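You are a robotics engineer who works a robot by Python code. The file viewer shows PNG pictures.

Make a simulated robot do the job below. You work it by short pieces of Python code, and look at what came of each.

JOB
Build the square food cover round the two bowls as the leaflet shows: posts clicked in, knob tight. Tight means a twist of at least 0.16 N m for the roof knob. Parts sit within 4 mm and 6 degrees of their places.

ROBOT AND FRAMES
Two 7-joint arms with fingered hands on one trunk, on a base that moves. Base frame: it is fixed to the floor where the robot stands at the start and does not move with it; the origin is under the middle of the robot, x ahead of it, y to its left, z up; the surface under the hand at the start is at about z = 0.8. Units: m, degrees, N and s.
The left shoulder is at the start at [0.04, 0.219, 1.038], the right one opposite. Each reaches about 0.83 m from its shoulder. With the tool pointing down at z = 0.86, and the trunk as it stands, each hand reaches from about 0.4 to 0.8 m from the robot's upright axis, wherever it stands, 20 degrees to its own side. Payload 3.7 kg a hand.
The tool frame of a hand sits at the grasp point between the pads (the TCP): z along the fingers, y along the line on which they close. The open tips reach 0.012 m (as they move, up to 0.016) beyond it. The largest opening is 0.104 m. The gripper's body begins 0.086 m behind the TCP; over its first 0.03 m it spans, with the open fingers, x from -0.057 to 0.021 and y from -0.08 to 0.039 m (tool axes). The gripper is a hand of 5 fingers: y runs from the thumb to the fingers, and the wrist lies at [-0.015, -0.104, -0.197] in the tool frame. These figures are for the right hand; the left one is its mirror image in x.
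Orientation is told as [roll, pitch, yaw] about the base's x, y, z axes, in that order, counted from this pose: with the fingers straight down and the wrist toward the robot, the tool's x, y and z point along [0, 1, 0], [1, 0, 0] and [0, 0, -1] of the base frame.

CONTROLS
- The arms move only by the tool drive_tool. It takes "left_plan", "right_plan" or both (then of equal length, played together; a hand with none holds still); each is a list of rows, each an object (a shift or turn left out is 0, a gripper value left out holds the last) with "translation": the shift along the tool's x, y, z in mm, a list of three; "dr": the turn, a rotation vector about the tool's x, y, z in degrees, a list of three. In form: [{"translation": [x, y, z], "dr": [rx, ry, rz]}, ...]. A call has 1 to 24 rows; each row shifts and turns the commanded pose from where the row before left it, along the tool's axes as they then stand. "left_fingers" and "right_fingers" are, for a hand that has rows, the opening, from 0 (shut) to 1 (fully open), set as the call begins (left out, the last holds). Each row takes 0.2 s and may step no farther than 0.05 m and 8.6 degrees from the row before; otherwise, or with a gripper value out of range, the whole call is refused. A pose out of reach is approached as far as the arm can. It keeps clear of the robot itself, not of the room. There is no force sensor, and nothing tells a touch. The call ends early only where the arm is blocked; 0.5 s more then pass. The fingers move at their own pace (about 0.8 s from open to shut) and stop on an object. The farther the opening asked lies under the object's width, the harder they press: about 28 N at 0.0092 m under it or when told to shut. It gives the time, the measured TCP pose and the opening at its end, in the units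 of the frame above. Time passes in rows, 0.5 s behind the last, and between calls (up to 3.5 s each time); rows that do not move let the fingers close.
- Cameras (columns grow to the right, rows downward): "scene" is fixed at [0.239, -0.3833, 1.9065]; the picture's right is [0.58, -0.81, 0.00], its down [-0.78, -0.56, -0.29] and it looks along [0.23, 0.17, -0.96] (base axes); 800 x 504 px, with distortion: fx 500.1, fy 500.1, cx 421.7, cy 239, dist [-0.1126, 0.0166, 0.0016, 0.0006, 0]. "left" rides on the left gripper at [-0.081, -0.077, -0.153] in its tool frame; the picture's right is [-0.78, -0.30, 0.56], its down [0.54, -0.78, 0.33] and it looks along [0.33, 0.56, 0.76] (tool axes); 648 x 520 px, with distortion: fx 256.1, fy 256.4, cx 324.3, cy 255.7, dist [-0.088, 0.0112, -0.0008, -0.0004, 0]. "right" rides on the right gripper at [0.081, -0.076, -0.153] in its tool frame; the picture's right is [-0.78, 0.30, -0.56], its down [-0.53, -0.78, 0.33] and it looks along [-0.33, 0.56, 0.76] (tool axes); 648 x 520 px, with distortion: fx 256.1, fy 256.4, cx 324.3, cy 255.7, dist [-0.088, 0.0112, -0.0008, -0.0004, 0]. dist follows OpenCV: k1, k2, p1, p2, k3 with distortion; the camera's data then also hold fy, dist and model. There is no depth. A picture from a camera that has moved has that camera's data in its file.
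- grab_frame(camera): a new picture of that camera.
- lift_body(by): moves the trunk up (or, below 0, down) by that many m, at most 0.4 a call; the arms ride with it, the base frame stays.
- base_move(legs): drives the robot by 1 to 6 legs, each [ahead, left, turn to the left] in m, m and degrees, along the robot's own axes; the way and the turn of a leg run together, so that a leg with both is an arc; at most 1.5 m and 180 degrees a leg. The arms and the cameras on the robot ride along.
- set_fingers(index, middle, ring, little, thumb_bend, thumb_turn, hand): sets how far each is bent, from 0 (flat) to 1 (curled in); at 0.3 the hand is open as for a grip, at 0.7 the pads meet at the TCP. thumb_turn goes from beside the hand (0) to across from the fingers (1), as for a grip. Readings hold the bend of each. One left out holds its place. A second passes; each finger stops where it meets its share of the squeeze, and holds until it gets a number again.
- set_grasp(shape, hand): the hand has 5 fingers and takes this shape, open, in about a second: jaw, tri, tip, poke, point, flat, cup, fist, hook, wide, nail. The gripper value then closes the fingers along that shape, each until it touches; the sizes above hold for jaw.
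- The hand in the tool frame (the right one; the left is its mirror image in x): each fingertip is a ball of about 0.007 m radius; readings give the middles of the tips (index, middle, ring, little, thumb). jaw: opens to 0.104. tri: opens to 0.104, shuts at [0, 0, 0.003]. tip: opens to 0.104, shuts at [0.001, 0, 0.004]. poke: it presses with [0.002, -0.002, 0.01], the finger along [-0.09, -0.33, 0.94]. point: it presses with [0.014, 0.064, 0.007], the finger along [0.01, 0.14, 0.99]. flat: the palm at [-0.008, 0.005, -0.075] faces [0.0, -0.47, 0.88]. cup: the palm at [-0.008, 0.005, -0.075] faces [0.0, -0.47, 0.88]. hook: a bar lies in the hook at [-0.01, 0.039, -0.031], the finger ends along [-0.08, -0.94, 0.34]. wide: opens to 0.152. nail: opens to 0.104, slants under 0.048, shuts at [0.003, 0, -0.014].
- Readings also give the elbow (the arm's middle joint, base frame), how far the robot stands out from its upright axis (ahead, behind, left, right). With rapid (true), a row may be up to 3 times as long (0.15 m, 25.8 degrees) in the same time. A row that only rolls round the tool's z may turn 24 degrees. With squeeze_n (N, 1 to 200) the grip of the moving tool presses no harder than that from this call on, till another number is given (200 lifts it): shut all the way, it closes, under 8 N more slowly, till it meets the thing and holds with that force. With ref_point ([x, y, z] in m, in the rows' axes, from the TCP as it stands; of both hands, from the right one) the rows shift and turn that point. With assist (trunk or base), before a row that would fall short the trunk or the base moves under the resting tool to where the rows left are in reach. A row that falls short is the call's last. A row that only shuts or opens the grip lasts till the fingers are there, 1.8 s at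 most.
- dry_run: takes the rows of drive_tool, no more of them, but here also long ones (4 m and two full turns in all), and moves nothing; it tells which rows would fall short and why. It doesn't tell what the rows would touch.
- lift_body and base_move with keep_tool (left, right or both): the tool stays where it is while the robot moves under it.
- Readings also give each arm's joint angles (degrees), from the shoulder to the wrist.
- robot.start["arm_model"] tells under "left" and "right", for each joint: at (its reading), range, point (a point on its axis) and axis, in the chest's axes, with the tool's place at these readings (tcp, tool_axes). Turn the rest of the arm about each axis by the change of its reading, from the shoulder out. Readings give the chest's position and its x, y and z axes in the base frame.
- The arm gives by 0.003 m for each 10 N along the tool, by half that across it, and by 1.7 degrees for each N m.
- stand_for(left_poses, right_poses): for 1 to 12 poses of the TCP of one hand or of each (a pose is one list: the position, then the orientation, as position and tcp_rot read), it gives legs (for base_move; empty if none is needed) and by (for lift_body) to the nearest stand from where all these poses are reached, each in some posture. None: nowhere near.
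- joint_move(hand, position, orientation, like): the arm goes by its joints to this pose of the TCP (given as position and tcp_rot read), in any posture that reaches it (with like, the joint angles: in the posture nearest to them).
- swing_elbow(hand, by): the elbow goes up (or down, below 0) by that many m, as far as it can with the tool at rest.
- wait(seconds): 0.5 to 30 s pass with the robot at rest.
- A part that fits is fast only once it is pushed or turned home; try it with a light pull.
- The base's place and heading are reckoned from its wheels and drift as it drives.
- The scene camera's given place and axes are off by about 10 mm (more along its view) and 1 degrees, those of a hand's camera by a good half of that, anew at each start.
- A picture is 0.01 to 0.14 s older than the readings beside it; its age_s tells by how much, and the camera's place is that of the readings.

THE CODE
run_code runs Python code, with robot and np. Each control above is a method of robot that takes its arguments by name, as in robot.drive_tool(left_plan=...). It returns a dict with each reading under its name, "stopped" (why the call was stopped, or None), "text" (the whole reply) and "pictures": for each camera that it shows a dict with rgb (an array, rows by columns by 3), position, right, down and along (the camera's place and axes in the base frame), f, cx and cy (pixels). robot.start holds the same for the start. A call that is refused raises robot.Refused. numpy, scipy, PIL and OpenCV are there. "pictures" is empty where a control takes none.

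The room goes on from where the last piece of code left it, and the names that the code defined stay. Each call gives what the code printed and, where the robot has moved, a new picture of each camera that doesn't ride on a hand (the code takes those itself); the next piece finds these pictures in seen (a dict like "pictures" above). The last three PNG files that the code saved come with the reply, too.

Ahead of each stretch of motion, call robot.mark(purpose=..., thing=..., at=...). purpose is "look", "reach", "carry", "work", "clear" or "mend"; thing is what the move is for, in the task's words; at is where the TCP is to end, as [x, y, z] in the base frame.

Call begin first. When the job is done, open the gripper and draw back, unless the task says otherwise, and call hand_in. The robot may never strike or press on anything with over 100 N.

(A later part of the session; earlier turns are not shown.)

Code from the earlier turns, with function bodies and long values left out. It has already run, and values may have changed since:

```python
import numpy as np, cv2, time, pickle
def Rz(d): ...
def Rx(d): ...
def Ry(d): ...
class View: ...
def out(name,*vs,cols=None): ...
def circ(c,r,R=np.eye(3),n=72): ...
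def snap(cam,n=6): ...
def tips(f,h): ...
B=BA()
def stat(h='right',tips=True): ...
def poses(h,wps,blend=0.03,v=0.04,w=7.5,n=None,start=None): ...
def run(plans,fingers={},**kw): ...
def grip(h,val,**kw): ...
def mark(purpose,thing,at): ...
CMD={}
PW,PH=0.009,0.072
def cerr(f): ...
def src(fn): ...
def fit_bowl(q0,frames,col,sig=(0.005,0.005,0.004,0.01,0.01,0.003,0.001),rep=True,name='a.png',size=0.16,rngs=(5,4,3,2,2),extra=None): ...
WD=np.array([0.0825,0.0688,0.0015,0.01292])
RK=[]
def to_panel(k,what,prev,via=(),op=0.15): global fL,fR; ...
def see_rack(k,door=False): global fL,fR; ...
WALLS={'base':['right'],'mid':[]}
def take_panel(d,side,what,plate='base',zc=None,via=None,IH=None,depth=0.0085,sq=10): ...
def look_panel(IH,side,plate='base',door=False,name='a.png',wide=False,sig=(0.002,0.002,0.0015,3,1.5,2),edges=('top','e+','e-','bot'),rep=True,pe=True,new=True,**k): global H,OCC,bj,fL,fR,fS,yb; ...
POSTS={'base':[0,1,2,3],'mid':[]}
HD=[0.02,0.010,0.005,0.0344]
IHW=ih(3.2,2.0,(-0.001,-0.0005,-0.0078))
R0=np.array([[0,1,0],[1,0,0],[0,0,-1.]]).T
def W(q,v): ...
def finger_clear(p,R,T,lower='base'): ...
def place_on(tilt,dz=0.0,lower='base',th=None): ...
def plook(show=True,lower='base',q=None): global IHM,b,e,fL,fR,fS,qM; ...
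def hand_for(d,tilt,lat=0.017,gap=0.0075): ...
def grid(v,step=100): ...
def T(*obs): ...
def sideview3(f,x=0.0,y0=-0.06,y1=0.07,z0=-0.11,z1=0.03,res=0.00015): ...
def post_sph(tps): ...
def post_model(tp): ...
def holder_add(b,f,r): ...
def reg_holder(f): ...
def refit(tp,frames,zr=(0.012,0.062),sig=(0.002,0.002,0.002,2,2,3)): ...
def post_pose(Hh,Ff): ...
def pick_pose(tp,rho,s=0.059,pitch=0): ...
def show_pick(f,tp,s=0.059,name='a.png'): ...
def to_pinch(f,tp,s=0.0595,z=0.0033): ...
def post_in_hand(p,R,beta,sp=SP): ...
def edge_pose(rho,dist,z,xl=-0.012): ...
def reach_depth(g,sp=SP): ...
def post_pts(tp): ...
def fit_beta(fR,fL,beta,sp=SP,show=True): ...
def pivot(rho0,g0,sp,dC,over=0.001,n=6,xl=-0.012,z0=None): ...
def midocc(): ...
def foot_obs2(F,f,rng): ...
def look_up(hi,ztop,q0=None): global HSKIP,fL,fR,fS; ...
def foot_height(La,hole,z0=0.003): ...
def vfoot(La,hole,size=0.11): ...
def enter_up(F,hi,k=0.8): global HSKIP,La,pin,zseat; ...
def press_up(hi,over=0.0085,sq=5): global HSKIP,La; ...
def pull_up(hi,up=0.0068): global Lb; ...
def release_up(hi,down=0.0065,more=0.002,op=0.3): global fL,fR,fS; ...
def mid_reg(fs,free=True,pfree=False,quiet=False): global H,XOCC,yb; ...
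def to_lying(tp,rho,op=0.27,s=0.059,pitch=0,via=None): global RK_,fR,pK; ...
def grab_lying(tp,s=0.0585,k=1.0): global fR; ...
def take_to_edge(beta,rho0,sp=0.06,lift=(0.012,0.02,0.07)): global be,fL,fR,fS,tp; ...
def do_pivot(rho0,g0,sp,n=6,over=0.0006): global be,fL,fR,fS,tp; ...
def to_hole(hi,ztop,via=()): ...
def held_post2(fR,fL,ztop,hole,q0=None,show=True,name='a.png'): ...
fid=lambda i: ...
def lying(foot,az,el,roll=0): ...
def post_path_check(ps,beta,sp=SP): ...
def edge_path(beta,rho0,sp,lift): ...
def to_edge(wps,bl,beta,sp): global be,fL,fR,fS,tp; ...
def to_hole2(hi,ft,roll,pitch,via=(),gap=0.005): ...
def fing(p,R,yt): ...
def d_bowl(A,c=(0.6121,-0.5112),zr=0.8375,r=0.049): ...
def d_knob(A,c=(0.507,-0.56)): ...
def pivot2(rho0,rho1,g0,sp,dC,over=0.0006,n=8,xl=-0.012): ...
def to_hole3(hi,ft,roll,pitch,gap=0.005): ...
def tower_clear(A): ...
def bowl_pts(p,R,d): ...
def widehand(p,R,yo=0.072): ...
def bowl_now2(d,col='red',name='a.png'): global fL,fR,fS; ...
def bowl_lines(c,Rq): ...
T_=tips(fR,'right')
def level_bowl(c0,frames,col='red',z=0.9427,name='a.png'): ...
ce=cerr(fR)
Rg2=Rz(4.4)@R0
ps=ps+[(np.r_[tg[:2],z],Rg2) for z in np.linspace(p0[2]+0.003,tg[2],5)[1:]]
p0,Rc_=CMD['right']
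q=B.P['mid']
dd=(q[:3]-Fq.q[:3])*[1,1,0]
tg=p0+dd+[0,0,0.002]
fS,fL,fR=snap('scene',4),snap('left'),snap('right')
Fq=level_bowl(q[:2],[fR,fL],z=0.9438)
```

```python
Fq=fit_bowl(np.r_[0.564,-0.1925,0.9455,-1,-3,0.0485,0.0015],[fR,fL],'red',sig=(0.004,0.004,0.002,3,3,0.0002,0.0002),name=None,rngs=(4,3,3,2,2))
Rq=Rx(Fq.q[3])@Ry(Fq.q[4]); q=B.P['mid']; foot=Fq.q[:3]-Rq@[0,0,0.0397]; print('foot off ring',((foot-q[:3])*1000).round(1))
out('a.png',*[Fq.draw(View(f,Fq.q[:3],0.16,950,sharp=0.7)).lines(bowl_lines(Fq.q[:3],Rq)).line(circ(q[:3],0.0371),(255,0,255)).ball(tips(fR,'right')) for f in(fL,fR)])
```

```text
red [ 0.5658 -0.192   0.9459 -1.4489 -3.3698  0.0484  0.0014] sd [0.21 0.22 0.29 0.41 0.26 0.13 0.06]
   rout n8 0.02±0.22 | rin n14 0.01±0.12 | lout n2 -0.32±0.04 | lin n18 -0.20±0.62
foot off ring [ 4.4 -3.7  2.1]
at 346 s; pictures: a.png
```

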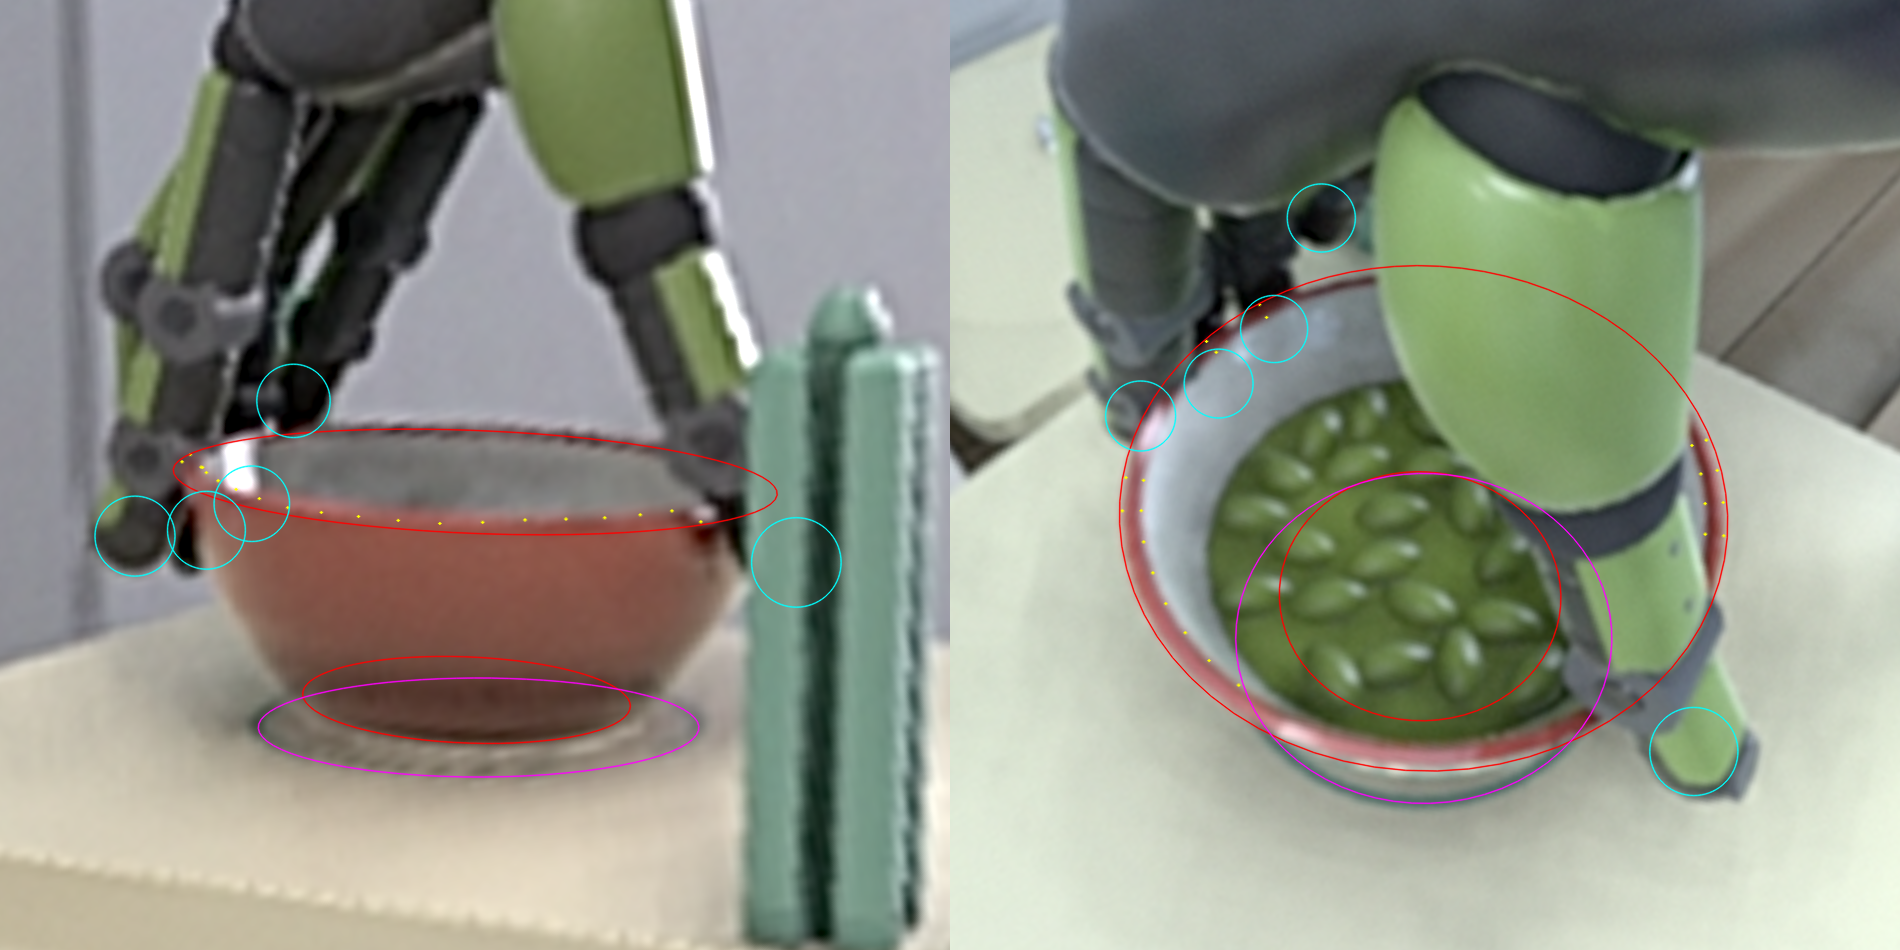

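```python
p0,Rc_=CMD['right']; dd=(q[:3]-foot)*[1.05,1.1,0]
mark('mend','red bowl',p0+dd)
run({'right':[(p0+dd*t,Rc_) for t in (0.35,0.75,1.0)]}); stat()
mark('clear','red bowl',p0+dd); grip('right',0.82,squeeze_n=7); stat()
fS,fL,fR=snap('scene',4),snap('left'),snap('right'); mid_reg([fS,fR,fL])
Fq=level_bowl(q[:2],[fR,fL],z=0.9438)
```

```text
right t=347.3 [ 0.5584 -0.1778  0.9363] [0.3, 0.3, 4.6] err mm [-0.1 -0.1  3.1] deg [0.28 0.32 0.2 ] gap 0.0955 elb [0.2741, -0.426, 1.0915] q [67, 55, -66, 114, 51, -75, 52] chest [0.0525, 0.0394, 1.1622]
   bend [0.31, 0.34, 0.35, 0.35, 0.34, 1.0] tips [[5.6, 56.9, 2.6], [-10.3, 53.3, 3.4], [-26.5, 53.2, 0.5], [-42.9, 53.2, -17.3], [-0.9, -57.4, 2.3]]
right t=348.7 [ 0.5574 -0.1781  0.9352] [0.2, 0.2, 4.6] err mm [-1.1 -0.4  2. ] deg [0.18 0.22 0.2 ] gap 0.123 elb [0.2747, -0.4289, 1.0908] q [66, 55, -66, 114, 51, -75, 53] chest [0.0524, 0.0393, 1.1623]
   bend [0.25, 0.24, 0.23, 0.23, 0.0, 0.99] tips [[6.4, 69.0, -3.0], [-10.4, 69.1, -2.3], [-27.0, 70.2, -6.5], [-41.8, 61.7, -22.8], [0.0, -69.7, -3.4]]
mid [ 0.5636 -0.1892  0.9042  4.3878] moved [-0.1  0.1  0.   0.1] base-mid [-0.2  1.1 -0.   0.1] right fd [-0.8  0.2 -0.5] left fd [ 0.4 -0.5  1. ]
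red [ 0.5558 -0.1898  0.9443  0.0001 -0.      0.0488  0.0014] sd [0.13 0.17 0.14 0.01 0.01 0.12 0.07]
   rout n7 -0.20±0.42 | rin n16 0.00±0.21 | lout n2 0.05±0.05 | lin n17 -0.01±0.41
off ring [-7.8 -0.5 40.1]
at 349 s; pictures: scene, a.png
```

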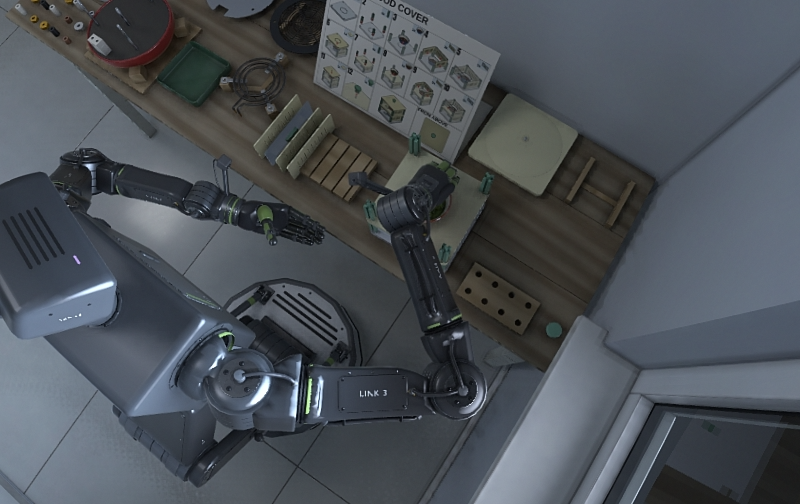

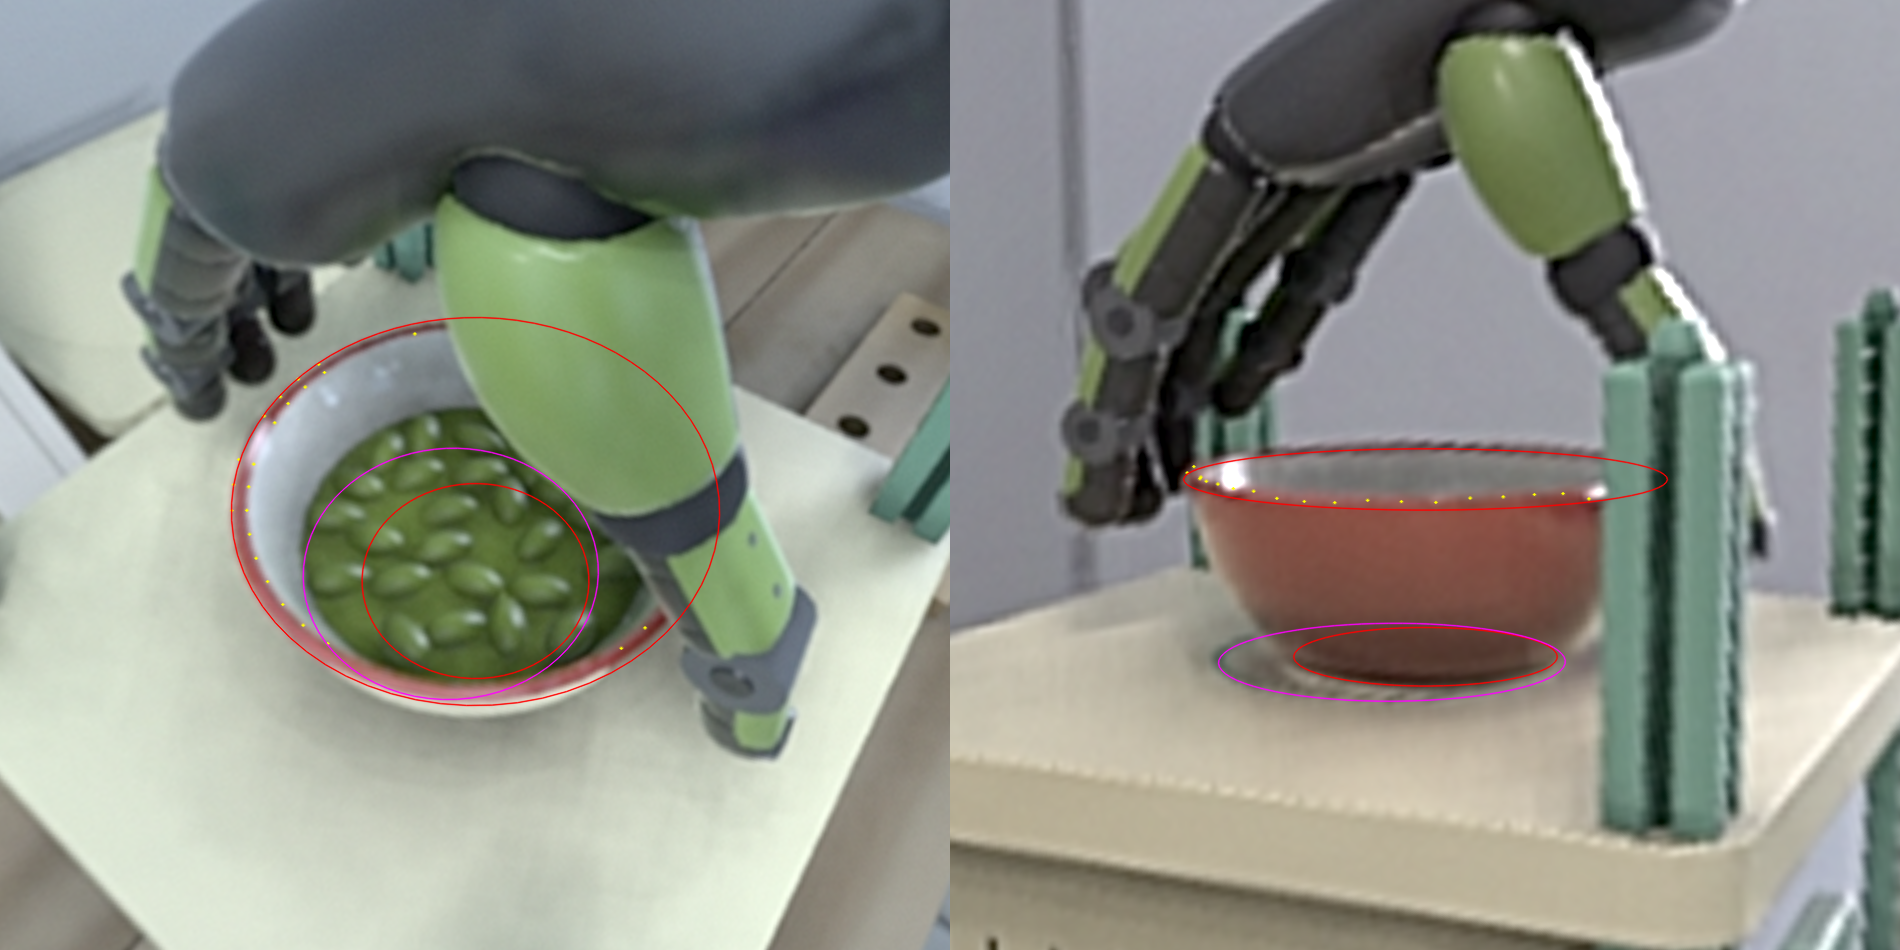

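```python
p0,Rc_=CMD['right']; T_=tips(fR,'right'); print(T_[4],Fq.q[:3])
dy=(Fq.q[1]-0.002)-T_[4][1]
tg=p0+[0.0125,dy+0.0005,0.001]; mark('mend','red bowl',tg)
run({'right':[(p0+d_,Rc_) for d_ in ([0.0015,dy*0.6,0.001],[0.004,dy,0.001],[0.007,dy,0.001],[0.010,dy+0.0003,0.001],[0.0125,dy+0.0005,0.001])]}); stat()
fS,fL,fR=snap('scene',4),snap('left'),snap('right'); mid_reg([fS,fR,fL])
Fq=level_bowl(q[:2]-[0.002,0],[fR,fL],z=0.944)
```

```text
[ 0.4879 -0.1837  0.9388] [ 0.5558 -0.1898  0.9443]
right t=350.2 [ 0.5722 -0.1851  0.9361] [0.2, 0.3, 4.6] err mm [1.2 0.2 1.9] deg [0.18 0.31 0.2 ] gap 0.1236 elb [0.2767, -0.4256, 1.0939] q [67, 54, -66, 111, 52, -74, 50] chest [0.0524, 0.0393, 1.1623]
   bend [0.25, 0.24, 0.23, 0.17, 0.0, 1.0] tips [[6.4, 69.0, -3.0], [-10.4, 69.1, -2.3], [-27.0, 70.2, -6.5], [-43.2, 66.8, -26.0], [0.0, -69.7, -3.4]]
mid [ 0.5635 -0.1892  0.9042  4.3862] moved [-0.1  0.1  0.  -0. ] base-mid [-0.5  1.2 -0.   0. ] right fd [-0.1  0.4 -0. ] left fd [ 0.1 -0.7  0.7]
red [ 0.5588 -0.1896  0.9442  0.0006  0.0004  0.0483  0.0013] sd [0.1  0.13 0.13 0.01 0.01 0.1  0.06]
   rout n11 -0.20±0.43 | rin n21 0.00±0.16 | lout n2 -0.05±0.15 | lin n18 -0.09±0.36
off ring [-4.7 -0.4 40. ]
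at 350 s; pictures: scene, a.png
```

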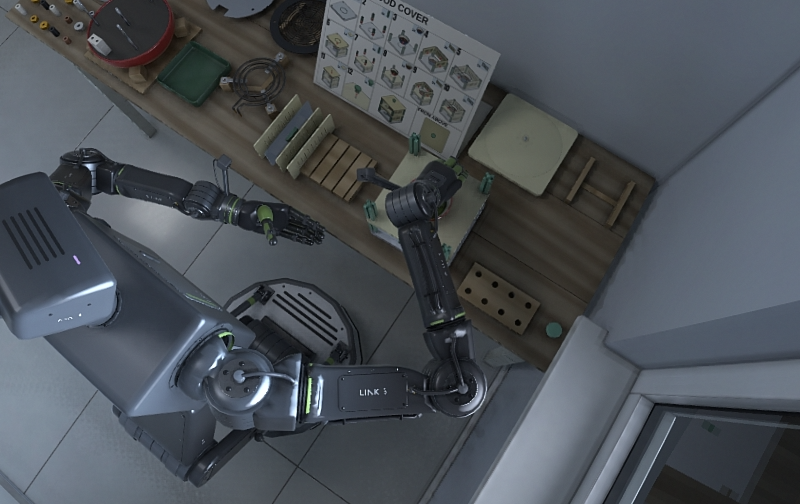

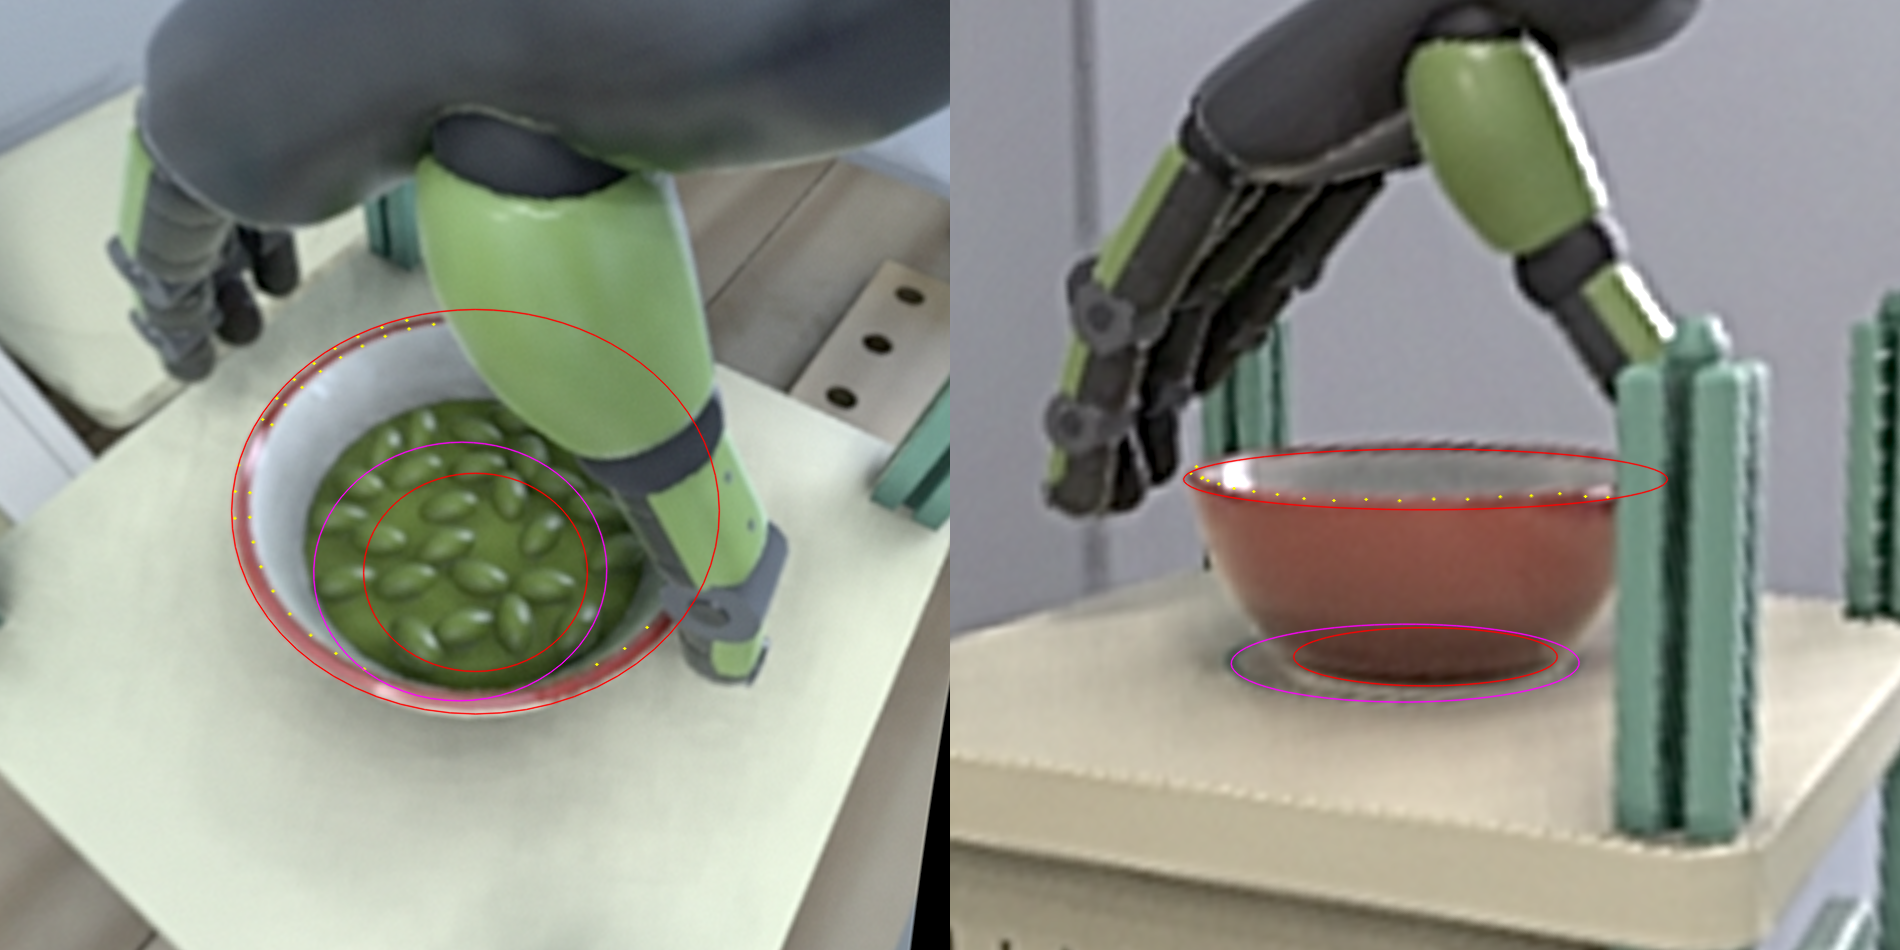

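```python
p0,Rc_=CMD['right']; dd=np.array([0.0046,0.0004,0]); mark('mend','red bowl',p0+dd)
run({'right':[(p0+dd*t,Rc_) for t in (0.45,0.85,1.0)]}); stat('right',False)
fS,fL,fR=snap('scene',4),snap('left'),snap('right'); mid_reg([fS,fR,fL])
Fq=level_bowl(q[:2],[fR,fL],z=0.944)
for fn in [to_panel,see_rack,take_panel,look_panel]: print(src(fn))
```

```text
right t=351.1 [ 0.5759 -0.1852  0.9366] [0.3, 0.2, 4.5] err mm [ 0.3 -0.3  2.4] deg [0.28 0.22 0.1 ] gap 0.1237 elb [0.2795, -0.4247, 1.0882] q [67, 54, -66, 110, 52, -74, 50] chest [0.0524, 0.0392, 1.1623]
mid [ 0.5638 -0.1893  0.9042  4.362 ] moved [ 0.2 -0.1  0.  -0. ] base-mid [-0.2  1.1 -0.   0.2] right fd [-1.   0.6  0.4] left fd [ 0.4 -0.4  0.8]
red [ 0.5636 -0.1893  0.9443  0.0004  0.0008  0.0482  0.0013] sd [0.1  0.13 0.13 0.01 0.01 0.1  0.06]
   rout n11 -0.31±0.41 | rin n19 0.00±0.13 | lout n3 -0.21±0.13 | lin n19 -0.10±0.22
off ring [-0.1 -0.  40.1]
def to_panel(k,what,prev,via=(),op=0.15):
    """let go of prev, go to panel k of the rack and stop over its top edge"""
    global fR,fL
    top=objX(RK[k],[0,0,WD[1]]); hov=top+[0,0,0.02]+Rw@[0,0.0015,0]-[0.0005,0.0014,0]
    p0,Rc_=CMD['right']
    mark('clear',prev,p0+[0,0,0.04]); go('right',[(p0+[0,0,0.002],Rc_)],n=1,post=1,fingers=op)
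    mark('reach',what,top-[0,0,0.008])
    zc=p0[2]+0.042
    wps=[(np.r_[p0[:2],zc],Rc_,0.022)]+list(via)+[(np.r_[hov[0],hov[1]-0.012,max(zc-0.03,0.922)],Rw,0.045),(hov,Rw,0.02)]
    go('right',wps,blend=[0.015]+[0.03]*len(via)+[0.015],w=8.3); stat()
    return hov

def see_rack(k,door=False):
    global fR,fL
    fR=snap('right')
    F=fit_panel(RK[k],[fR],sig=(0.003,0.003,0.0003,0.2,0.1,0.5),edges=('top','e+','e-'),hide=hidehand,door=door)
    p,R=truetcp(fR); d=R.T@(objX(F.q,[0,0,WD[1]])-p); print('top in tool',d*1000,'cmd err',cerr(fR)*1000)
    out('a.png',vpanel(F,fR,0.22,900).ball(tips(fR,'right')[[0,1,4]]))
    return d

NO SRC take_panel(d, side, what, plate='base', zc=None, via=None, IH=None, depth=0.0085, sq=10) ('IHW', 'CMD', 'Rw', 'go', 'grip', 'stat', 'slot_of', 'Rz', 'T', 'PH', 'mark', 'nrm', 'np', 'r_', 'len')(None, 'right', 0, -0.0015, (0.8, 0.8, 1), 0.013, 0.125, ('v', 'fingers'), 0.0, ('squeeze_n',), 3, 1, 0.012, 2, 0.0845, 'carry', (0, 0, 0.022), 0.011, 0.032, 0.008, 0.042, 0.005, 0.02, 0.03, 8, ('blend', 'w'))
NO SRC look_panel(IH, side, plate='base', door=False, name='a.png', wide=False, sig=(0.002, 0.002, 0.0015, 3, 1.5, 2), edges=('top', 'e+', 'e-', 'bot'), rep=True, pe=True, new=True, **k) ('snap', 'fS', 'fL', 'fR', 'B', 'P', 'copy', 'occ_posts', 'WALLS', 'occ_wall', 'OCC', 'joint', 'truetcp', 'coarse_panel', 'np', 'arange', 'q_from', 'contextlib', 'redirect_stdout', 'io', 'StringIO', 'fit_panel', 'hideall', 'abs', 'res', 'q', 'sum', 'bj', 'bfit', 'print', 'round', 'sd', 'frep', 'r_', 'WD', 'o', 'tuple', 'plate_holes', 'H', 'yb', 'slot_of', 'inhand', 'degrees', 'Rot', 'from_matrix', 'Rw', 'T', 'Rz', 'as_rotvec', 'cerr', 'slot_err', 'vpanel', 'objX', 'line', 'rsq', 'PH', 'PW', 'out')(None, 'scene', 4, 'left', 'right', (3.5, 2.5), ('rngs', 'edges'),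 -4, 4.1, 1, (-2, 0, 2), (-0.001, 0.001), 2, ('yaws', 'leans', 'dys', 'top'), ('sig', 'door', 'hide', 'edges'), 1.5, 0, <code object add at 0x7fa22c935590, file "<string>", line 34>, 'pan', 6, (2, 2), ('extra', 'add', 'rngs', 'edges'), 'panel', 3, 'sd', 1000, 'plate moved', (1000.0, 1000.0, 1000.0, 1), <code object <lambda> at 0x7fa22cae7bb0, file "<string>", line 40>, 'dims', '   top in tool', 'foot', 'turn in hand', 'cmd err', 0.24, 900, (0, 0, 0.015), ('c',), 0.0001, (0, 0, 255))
at 351 s; pictures: scene, a.png
```

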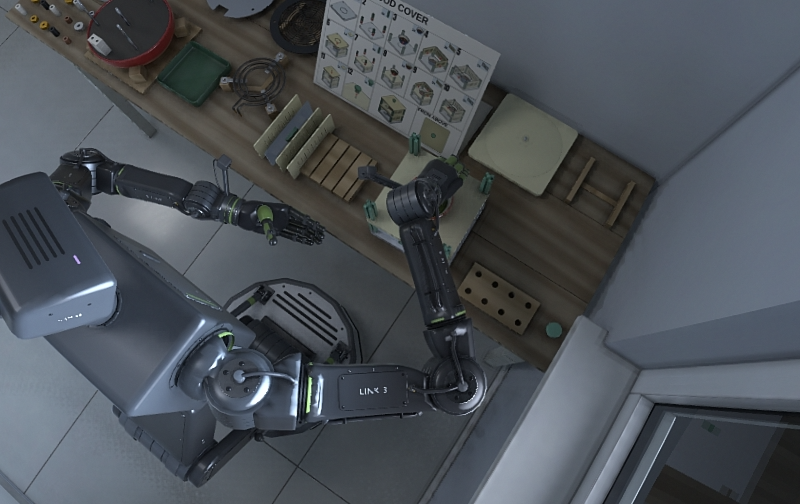

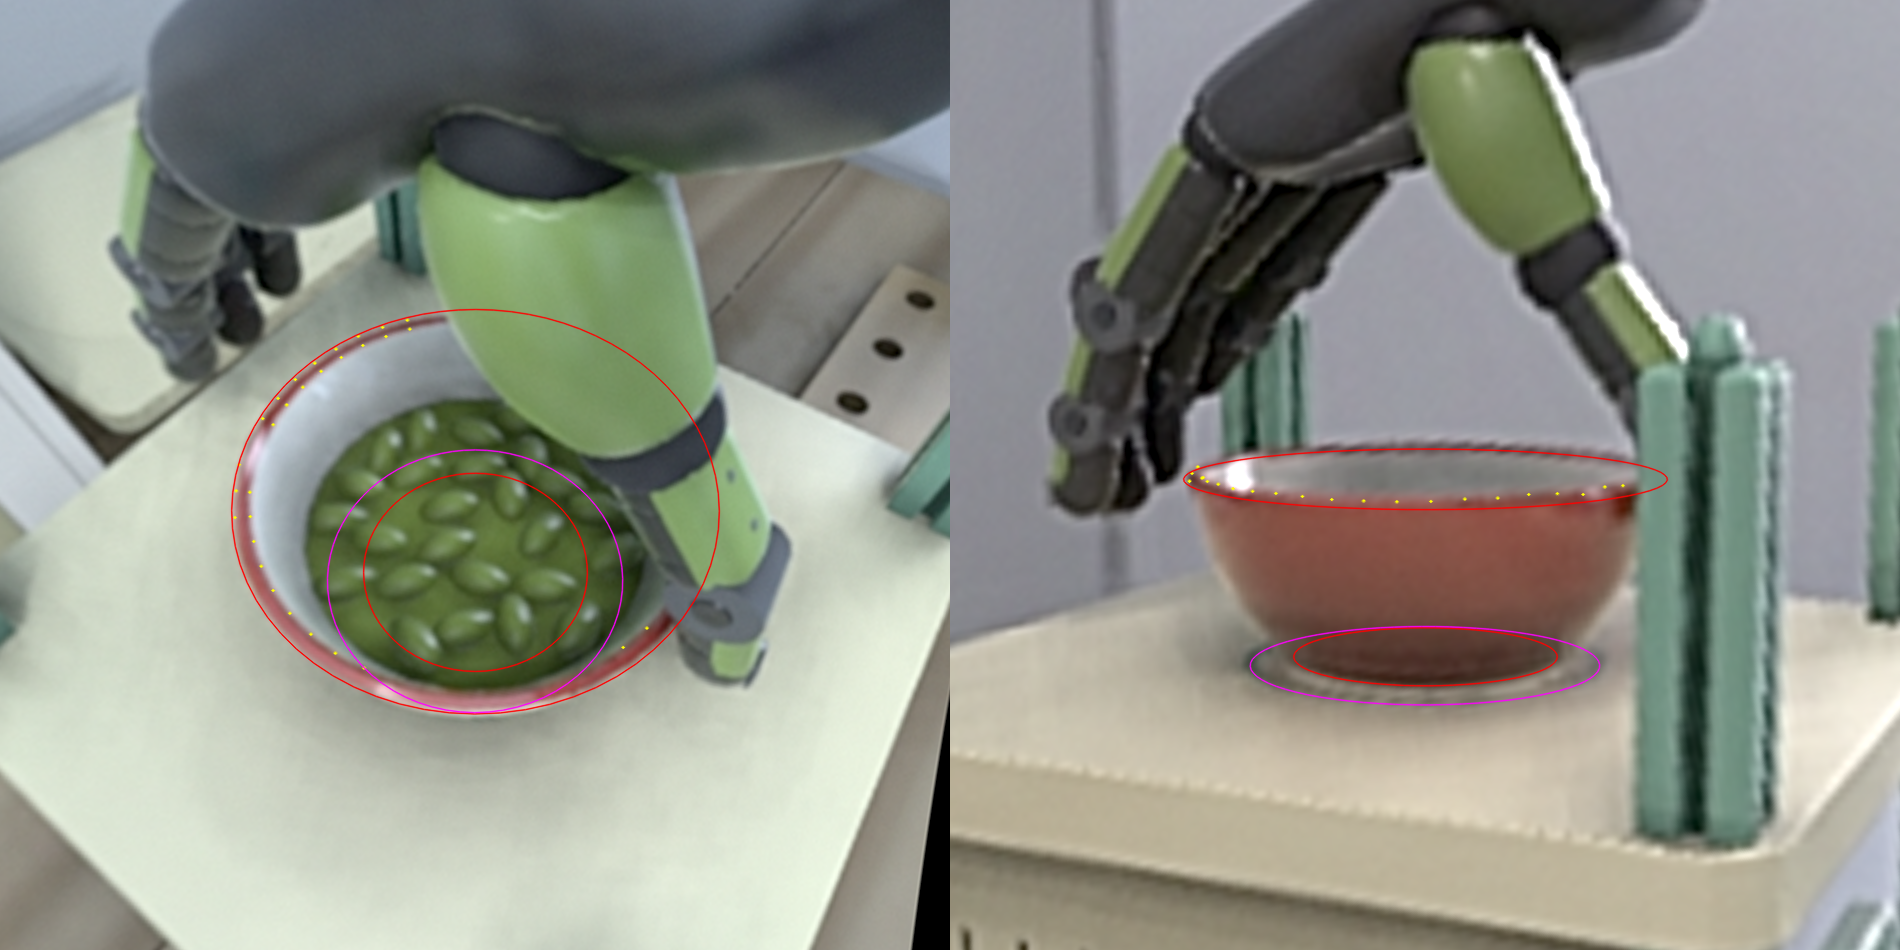

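```python
import glob,re
def libsrc(name):
    res=None
    for fn in sorted(glob.glob('/workdir/runs/start0/lib*.py'),key=lambda s:__import__('os').path.getmtime(s)):
        t=open(fn).read()
        for m in re.finditer(r'^(def|class) %s\b.*?(?=^\S)'%name,t+'\nEND',flags=re.S|re.M): res=(fn,m.group(0))
    return res
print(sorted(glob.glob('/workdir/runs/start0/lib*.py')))
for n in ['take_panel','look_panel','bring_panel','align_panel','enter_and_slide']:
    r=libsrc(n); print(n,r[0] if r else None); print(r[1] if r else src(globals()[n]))
```

```text
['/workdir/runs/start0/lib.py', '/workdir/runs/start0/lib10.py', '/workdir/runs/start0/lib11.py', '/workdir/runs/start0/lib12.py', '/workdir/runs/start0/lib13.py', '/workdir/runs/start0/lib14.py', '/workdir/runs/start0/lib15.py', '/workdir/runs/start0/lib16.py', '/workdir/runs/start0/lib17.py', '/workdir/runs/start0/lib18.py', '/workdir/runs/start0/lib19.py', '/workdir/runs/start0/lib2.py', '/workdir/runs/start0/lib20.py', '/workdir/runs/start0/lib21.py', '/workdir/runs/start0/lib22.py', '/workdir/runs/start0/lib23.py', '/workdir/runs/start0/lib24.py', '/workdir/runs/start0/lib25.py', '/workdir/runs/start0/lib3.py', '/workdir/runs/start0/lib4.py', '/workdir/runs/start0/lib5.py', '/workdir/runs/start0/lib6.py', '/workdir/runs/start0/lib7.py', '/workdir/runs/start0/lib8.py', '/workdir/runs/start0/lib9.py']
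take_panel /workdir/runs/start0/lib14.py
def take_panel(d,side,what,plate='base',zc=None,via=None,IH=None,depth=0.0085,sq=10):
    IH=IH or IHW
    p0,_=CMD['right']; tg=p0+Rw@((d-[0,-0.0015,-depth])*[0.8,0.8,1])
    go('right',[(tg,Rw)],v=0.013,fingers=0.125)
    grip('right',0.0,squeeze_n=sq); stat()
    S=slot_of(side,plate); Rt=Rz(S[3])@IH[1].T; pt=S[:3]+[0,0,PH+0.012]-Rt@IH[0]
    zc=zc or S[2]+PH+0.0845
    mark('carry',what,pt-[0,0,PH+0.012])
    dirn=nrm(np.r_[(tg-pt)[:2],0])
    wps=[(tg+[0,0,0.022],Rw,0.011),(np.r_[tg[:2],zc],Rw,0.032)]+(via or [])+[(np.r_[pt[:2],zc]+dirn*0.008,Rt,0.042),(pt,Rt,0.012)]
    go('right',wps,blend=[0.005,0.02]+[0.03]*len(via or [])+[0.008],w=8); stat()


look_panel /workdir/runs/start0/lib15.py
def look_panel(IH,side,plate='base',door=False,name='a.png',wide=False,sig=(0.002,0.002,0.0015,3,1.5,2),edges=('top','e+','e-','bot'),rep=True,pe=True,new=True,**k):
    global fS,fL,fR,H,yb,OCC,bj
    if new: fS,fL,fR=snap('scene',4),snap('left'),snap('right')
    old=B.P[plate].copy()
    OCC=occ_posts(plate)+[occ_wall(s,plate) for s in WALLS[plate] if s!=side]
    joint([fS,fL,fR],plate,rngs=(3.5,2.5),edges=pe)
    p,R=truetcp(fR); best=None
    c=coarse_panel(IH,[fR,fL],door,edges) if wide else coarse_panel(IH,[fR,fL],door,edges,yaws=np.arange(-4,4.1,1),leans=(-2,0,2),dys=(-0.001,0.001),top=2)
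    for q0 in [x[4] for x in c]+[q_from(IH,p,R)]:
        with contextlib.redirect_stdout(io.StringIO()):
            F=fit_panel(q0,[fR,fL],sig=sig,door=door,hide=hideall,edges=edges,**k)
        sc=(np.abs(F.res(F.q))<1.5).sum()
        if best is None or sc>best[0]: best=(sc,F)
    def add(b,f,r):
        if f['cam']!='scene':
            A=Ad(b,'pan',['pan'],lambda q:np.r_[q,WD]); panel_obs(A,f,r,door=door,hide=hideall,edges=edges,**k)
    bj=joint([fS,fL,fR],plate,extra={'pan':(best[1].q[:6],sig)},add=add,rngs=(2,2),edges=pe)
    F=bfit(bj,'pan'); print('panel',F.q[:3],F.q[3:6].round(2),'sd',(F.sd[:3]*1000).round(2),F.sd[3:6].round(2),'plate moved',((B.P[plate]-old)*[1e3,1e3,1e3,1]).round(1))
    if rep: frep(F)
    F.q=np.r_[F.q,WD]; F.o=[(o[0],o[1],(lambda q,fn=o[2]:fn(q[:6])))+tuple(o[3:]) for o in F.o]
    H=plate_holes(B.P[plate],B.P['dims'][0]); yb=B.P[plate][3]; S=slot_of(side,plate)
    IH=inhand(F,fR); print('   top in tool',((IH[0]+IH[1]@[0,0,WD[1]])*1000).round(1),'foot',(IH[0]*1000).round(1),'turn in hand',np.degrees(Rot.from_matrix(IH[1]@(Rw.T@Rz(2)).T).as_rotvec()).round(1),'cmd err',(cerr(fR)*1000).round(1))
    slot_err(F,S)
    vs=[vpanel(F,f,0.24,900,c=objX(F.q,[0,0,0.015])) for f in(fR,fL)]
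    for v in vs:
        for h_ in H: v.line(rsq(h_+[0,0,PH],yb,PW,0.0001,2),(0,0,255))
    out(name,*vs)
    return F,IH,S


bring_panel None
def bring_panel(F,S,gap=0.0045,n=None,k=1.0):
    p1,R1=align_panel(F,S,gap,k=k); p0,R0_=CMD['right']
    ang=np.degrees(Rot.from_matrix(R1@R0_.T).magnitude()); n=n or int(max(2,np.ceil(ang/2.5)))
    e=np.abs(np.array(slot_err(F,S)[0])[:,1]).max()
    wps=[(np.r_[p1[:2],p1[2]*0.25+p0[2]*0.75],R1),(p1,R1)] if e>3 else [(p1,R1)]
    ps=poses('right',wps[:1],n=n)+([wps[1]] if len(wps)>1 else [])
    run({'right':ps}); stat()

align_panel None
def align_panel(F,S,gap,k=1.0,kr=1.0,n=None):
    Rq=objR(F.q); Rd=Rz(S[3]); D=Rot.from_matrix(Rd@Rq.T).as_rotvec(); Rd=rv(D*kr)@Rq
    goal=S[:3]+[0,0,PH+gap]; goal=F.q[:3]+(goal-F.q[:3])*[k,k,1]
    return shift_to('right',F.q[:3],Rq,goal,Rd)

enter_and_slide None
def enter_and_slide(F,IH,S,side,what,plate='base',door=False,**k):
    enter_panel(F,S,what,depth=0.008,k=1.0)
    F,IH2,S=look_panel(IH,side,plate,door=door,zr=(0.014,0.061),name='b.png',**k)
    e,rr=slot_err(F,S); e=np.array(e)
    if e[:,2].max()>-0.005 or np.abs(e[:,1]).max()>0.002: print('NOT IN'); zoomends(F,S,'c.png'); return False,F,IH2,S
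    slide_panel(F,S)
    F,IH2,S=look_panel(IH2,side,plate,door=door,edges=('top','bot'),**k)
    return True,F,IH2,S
at 351 s; pictures: none, as the robot has not moved
```

```python
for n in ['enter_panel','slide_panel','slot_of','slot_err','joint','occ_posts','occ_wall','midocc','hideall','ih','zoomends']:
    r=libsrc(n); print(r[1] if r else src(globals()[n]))
print(IHW,WD,PH,PW,HD); print(np.array(RK).round(4)); print(WALLS,POSTS)
```

```text
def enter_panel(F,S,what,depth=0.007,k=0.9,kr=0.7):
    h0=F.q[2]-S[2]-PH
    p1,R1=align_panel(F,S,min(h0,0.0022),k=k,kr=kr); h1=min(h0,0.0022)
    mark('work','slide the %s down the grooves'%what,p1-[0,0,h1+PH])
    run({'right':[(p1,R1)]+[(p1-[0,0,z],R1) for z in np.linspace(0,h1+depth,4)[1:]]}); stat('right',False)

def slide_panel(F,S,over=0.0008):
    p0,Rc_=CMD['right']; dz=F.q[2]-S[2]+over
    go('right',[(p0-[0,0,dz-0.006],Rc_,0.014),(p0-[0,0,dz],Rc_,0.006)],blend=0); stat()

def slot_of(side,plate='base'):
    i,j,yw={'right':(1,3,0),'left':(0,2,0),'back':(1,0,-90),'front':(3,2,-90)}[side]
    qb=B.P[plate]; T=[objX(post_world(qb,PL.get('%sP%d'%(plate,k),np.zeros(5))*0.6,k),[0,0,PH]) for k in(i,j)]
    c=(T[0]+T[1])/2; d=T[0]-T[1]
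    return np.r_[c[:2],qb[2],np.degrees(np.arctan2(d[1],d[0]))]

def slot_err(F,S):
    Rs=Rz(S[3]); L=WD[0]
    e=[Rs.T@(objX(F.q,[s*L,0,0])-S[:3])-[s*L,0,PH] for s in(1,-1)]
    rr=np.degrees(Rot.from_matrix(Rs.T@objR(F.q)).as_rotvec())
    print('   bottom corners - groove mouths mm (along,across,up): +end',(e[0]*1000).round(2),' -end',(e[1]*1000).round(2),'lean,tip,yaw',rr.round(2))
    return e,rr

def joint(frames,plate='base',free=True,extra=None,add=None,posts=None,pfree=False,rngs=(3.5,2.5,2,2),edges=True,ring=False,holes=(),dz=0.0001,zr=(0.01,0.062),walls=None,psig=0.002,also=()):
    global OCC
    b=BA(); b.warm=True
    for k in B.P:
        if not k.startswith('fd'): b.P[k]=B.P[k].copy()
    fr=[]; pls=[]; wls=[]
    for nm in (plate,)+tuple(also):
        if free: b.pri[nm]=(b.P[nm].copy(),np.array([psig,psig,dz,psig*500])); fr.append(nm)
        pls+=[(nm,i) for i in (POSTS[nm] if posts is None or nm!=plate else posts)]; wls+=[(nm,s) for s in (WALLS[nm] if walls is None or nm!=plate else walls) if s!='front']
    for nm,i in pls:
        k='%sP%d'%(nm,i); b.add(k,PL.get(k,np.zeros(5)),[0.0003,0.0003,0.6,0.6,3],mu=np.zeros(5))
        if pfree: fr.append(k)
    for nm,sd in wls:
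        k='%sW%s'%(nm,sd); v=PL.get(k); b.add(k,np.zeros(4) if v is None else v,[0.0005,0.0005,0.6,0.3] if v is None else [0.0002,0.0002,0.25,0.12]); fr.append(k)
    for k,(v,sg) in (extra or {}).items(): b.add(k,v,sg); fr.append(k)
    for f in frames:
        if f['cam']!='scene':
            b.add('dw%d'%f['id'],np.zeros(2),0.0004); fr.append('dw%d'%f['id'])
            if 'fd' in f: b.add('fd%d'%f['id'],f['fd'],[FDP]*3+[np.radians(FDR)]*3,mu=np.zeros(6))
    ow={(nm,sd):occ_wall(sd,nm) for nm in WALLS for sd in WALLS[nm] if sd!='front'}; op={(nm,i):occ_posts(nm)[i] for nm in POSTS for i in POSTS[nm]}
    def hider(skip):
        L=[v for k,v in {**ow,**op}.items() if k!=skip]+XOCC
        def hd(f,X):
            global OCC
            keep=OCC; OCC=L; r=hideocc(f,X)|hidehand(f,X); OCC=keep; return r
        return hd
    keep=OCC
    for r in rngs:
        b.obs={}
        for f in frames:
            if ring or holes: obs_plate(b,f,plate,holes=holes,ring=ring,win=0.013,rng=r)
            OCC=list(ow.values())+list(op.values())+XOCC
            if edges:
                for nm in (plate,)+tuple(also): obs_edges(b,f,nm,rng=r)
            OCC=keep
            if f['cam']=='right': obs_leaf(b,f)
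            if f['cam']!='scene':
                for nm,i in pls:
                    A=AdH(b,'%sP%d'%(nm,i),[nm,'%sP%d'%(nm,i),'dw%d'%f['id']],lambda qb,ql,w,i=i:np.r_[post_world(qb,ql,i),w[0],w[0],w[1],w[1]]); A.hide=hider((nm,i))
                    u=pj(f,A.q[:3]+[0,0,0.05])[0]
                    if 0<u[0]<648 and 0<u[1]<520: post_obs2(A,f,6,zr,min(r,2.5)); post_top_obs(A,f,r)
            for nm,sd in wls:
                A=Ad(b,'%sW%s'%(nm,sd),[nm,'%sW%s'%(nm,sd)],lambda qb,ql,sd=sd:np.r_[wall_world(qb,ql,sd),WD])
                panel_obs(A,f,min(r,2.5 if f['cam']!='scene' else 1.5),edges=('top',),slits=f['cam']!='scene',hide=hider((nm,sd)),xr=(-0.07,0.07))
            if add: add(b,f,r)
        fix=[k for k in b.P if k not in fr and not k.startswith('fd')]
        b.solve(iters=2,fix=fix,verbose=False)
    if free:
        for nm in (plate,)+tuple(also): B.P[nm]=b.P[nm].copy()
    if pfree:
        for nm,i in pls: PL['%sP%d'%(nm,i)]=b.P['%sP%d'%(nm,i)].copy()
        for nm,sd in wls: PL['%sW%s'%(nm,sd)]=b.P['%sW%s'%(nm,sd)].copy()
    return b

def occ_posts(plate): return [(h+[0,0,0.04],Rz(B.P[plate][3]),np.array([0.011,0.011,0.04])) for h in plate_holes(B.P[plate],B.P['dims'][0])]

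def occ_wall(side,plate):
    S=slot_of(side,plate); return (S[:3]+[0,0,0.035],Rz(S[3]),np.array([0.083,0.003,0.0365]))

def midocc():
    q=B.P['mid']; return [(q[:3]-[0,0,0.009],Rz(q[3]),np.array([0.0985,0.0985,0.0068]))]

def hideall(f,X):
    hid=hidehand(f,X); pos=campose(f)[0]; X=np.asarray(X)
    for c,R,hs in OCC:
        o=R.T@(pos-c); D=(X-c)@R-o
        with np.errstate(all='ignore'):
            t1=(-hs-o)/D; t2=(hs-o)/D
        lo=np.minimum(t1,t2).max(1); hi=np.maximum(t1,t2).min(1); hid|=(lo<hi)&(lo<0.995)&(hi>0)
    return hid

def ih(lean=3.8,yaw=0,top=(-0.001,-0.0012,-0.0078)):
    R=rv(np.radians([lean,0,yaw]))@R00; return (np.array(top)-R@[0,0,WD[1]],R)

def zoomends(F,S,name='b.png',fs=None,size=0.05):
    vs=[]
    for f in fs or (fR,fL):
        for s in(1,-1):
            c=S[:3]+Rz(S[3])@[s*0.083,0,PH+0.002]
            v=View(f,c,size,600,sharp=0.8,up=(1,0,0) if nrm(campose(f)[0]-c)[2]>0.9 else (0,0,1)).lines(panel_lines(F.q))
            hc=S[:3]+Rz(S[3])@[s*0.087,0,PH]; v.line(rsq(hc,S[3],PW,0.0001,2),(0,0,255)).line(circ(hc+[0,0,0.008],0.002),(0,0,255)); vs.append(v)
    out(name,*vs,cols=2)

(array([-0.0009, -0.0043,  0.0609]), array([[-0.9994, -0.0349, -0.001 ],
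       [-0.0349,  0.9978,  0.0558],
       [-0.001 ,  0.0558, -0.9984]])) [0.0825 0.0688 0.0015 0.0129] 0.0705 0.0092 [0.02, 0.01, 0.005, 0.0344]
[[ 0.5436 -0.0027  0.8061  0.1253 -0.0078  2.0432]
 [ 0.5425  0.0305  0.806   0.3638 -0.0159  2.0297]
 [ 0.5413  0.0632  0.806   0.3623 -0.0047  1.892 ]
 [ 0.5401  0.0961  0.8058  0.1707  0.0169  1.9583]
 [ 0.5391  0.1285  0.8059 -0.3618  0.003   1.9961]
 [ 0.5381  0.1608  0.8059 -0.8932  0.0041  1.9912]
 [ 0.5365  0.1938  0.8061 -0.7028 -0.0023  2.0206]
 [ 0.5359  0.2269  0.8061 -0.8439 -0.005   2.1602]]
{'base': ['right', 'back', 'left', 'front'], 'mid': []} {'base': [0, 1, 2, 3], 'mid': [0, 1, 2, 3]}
at 351 s; pictures: none, as the robot has not moved
```

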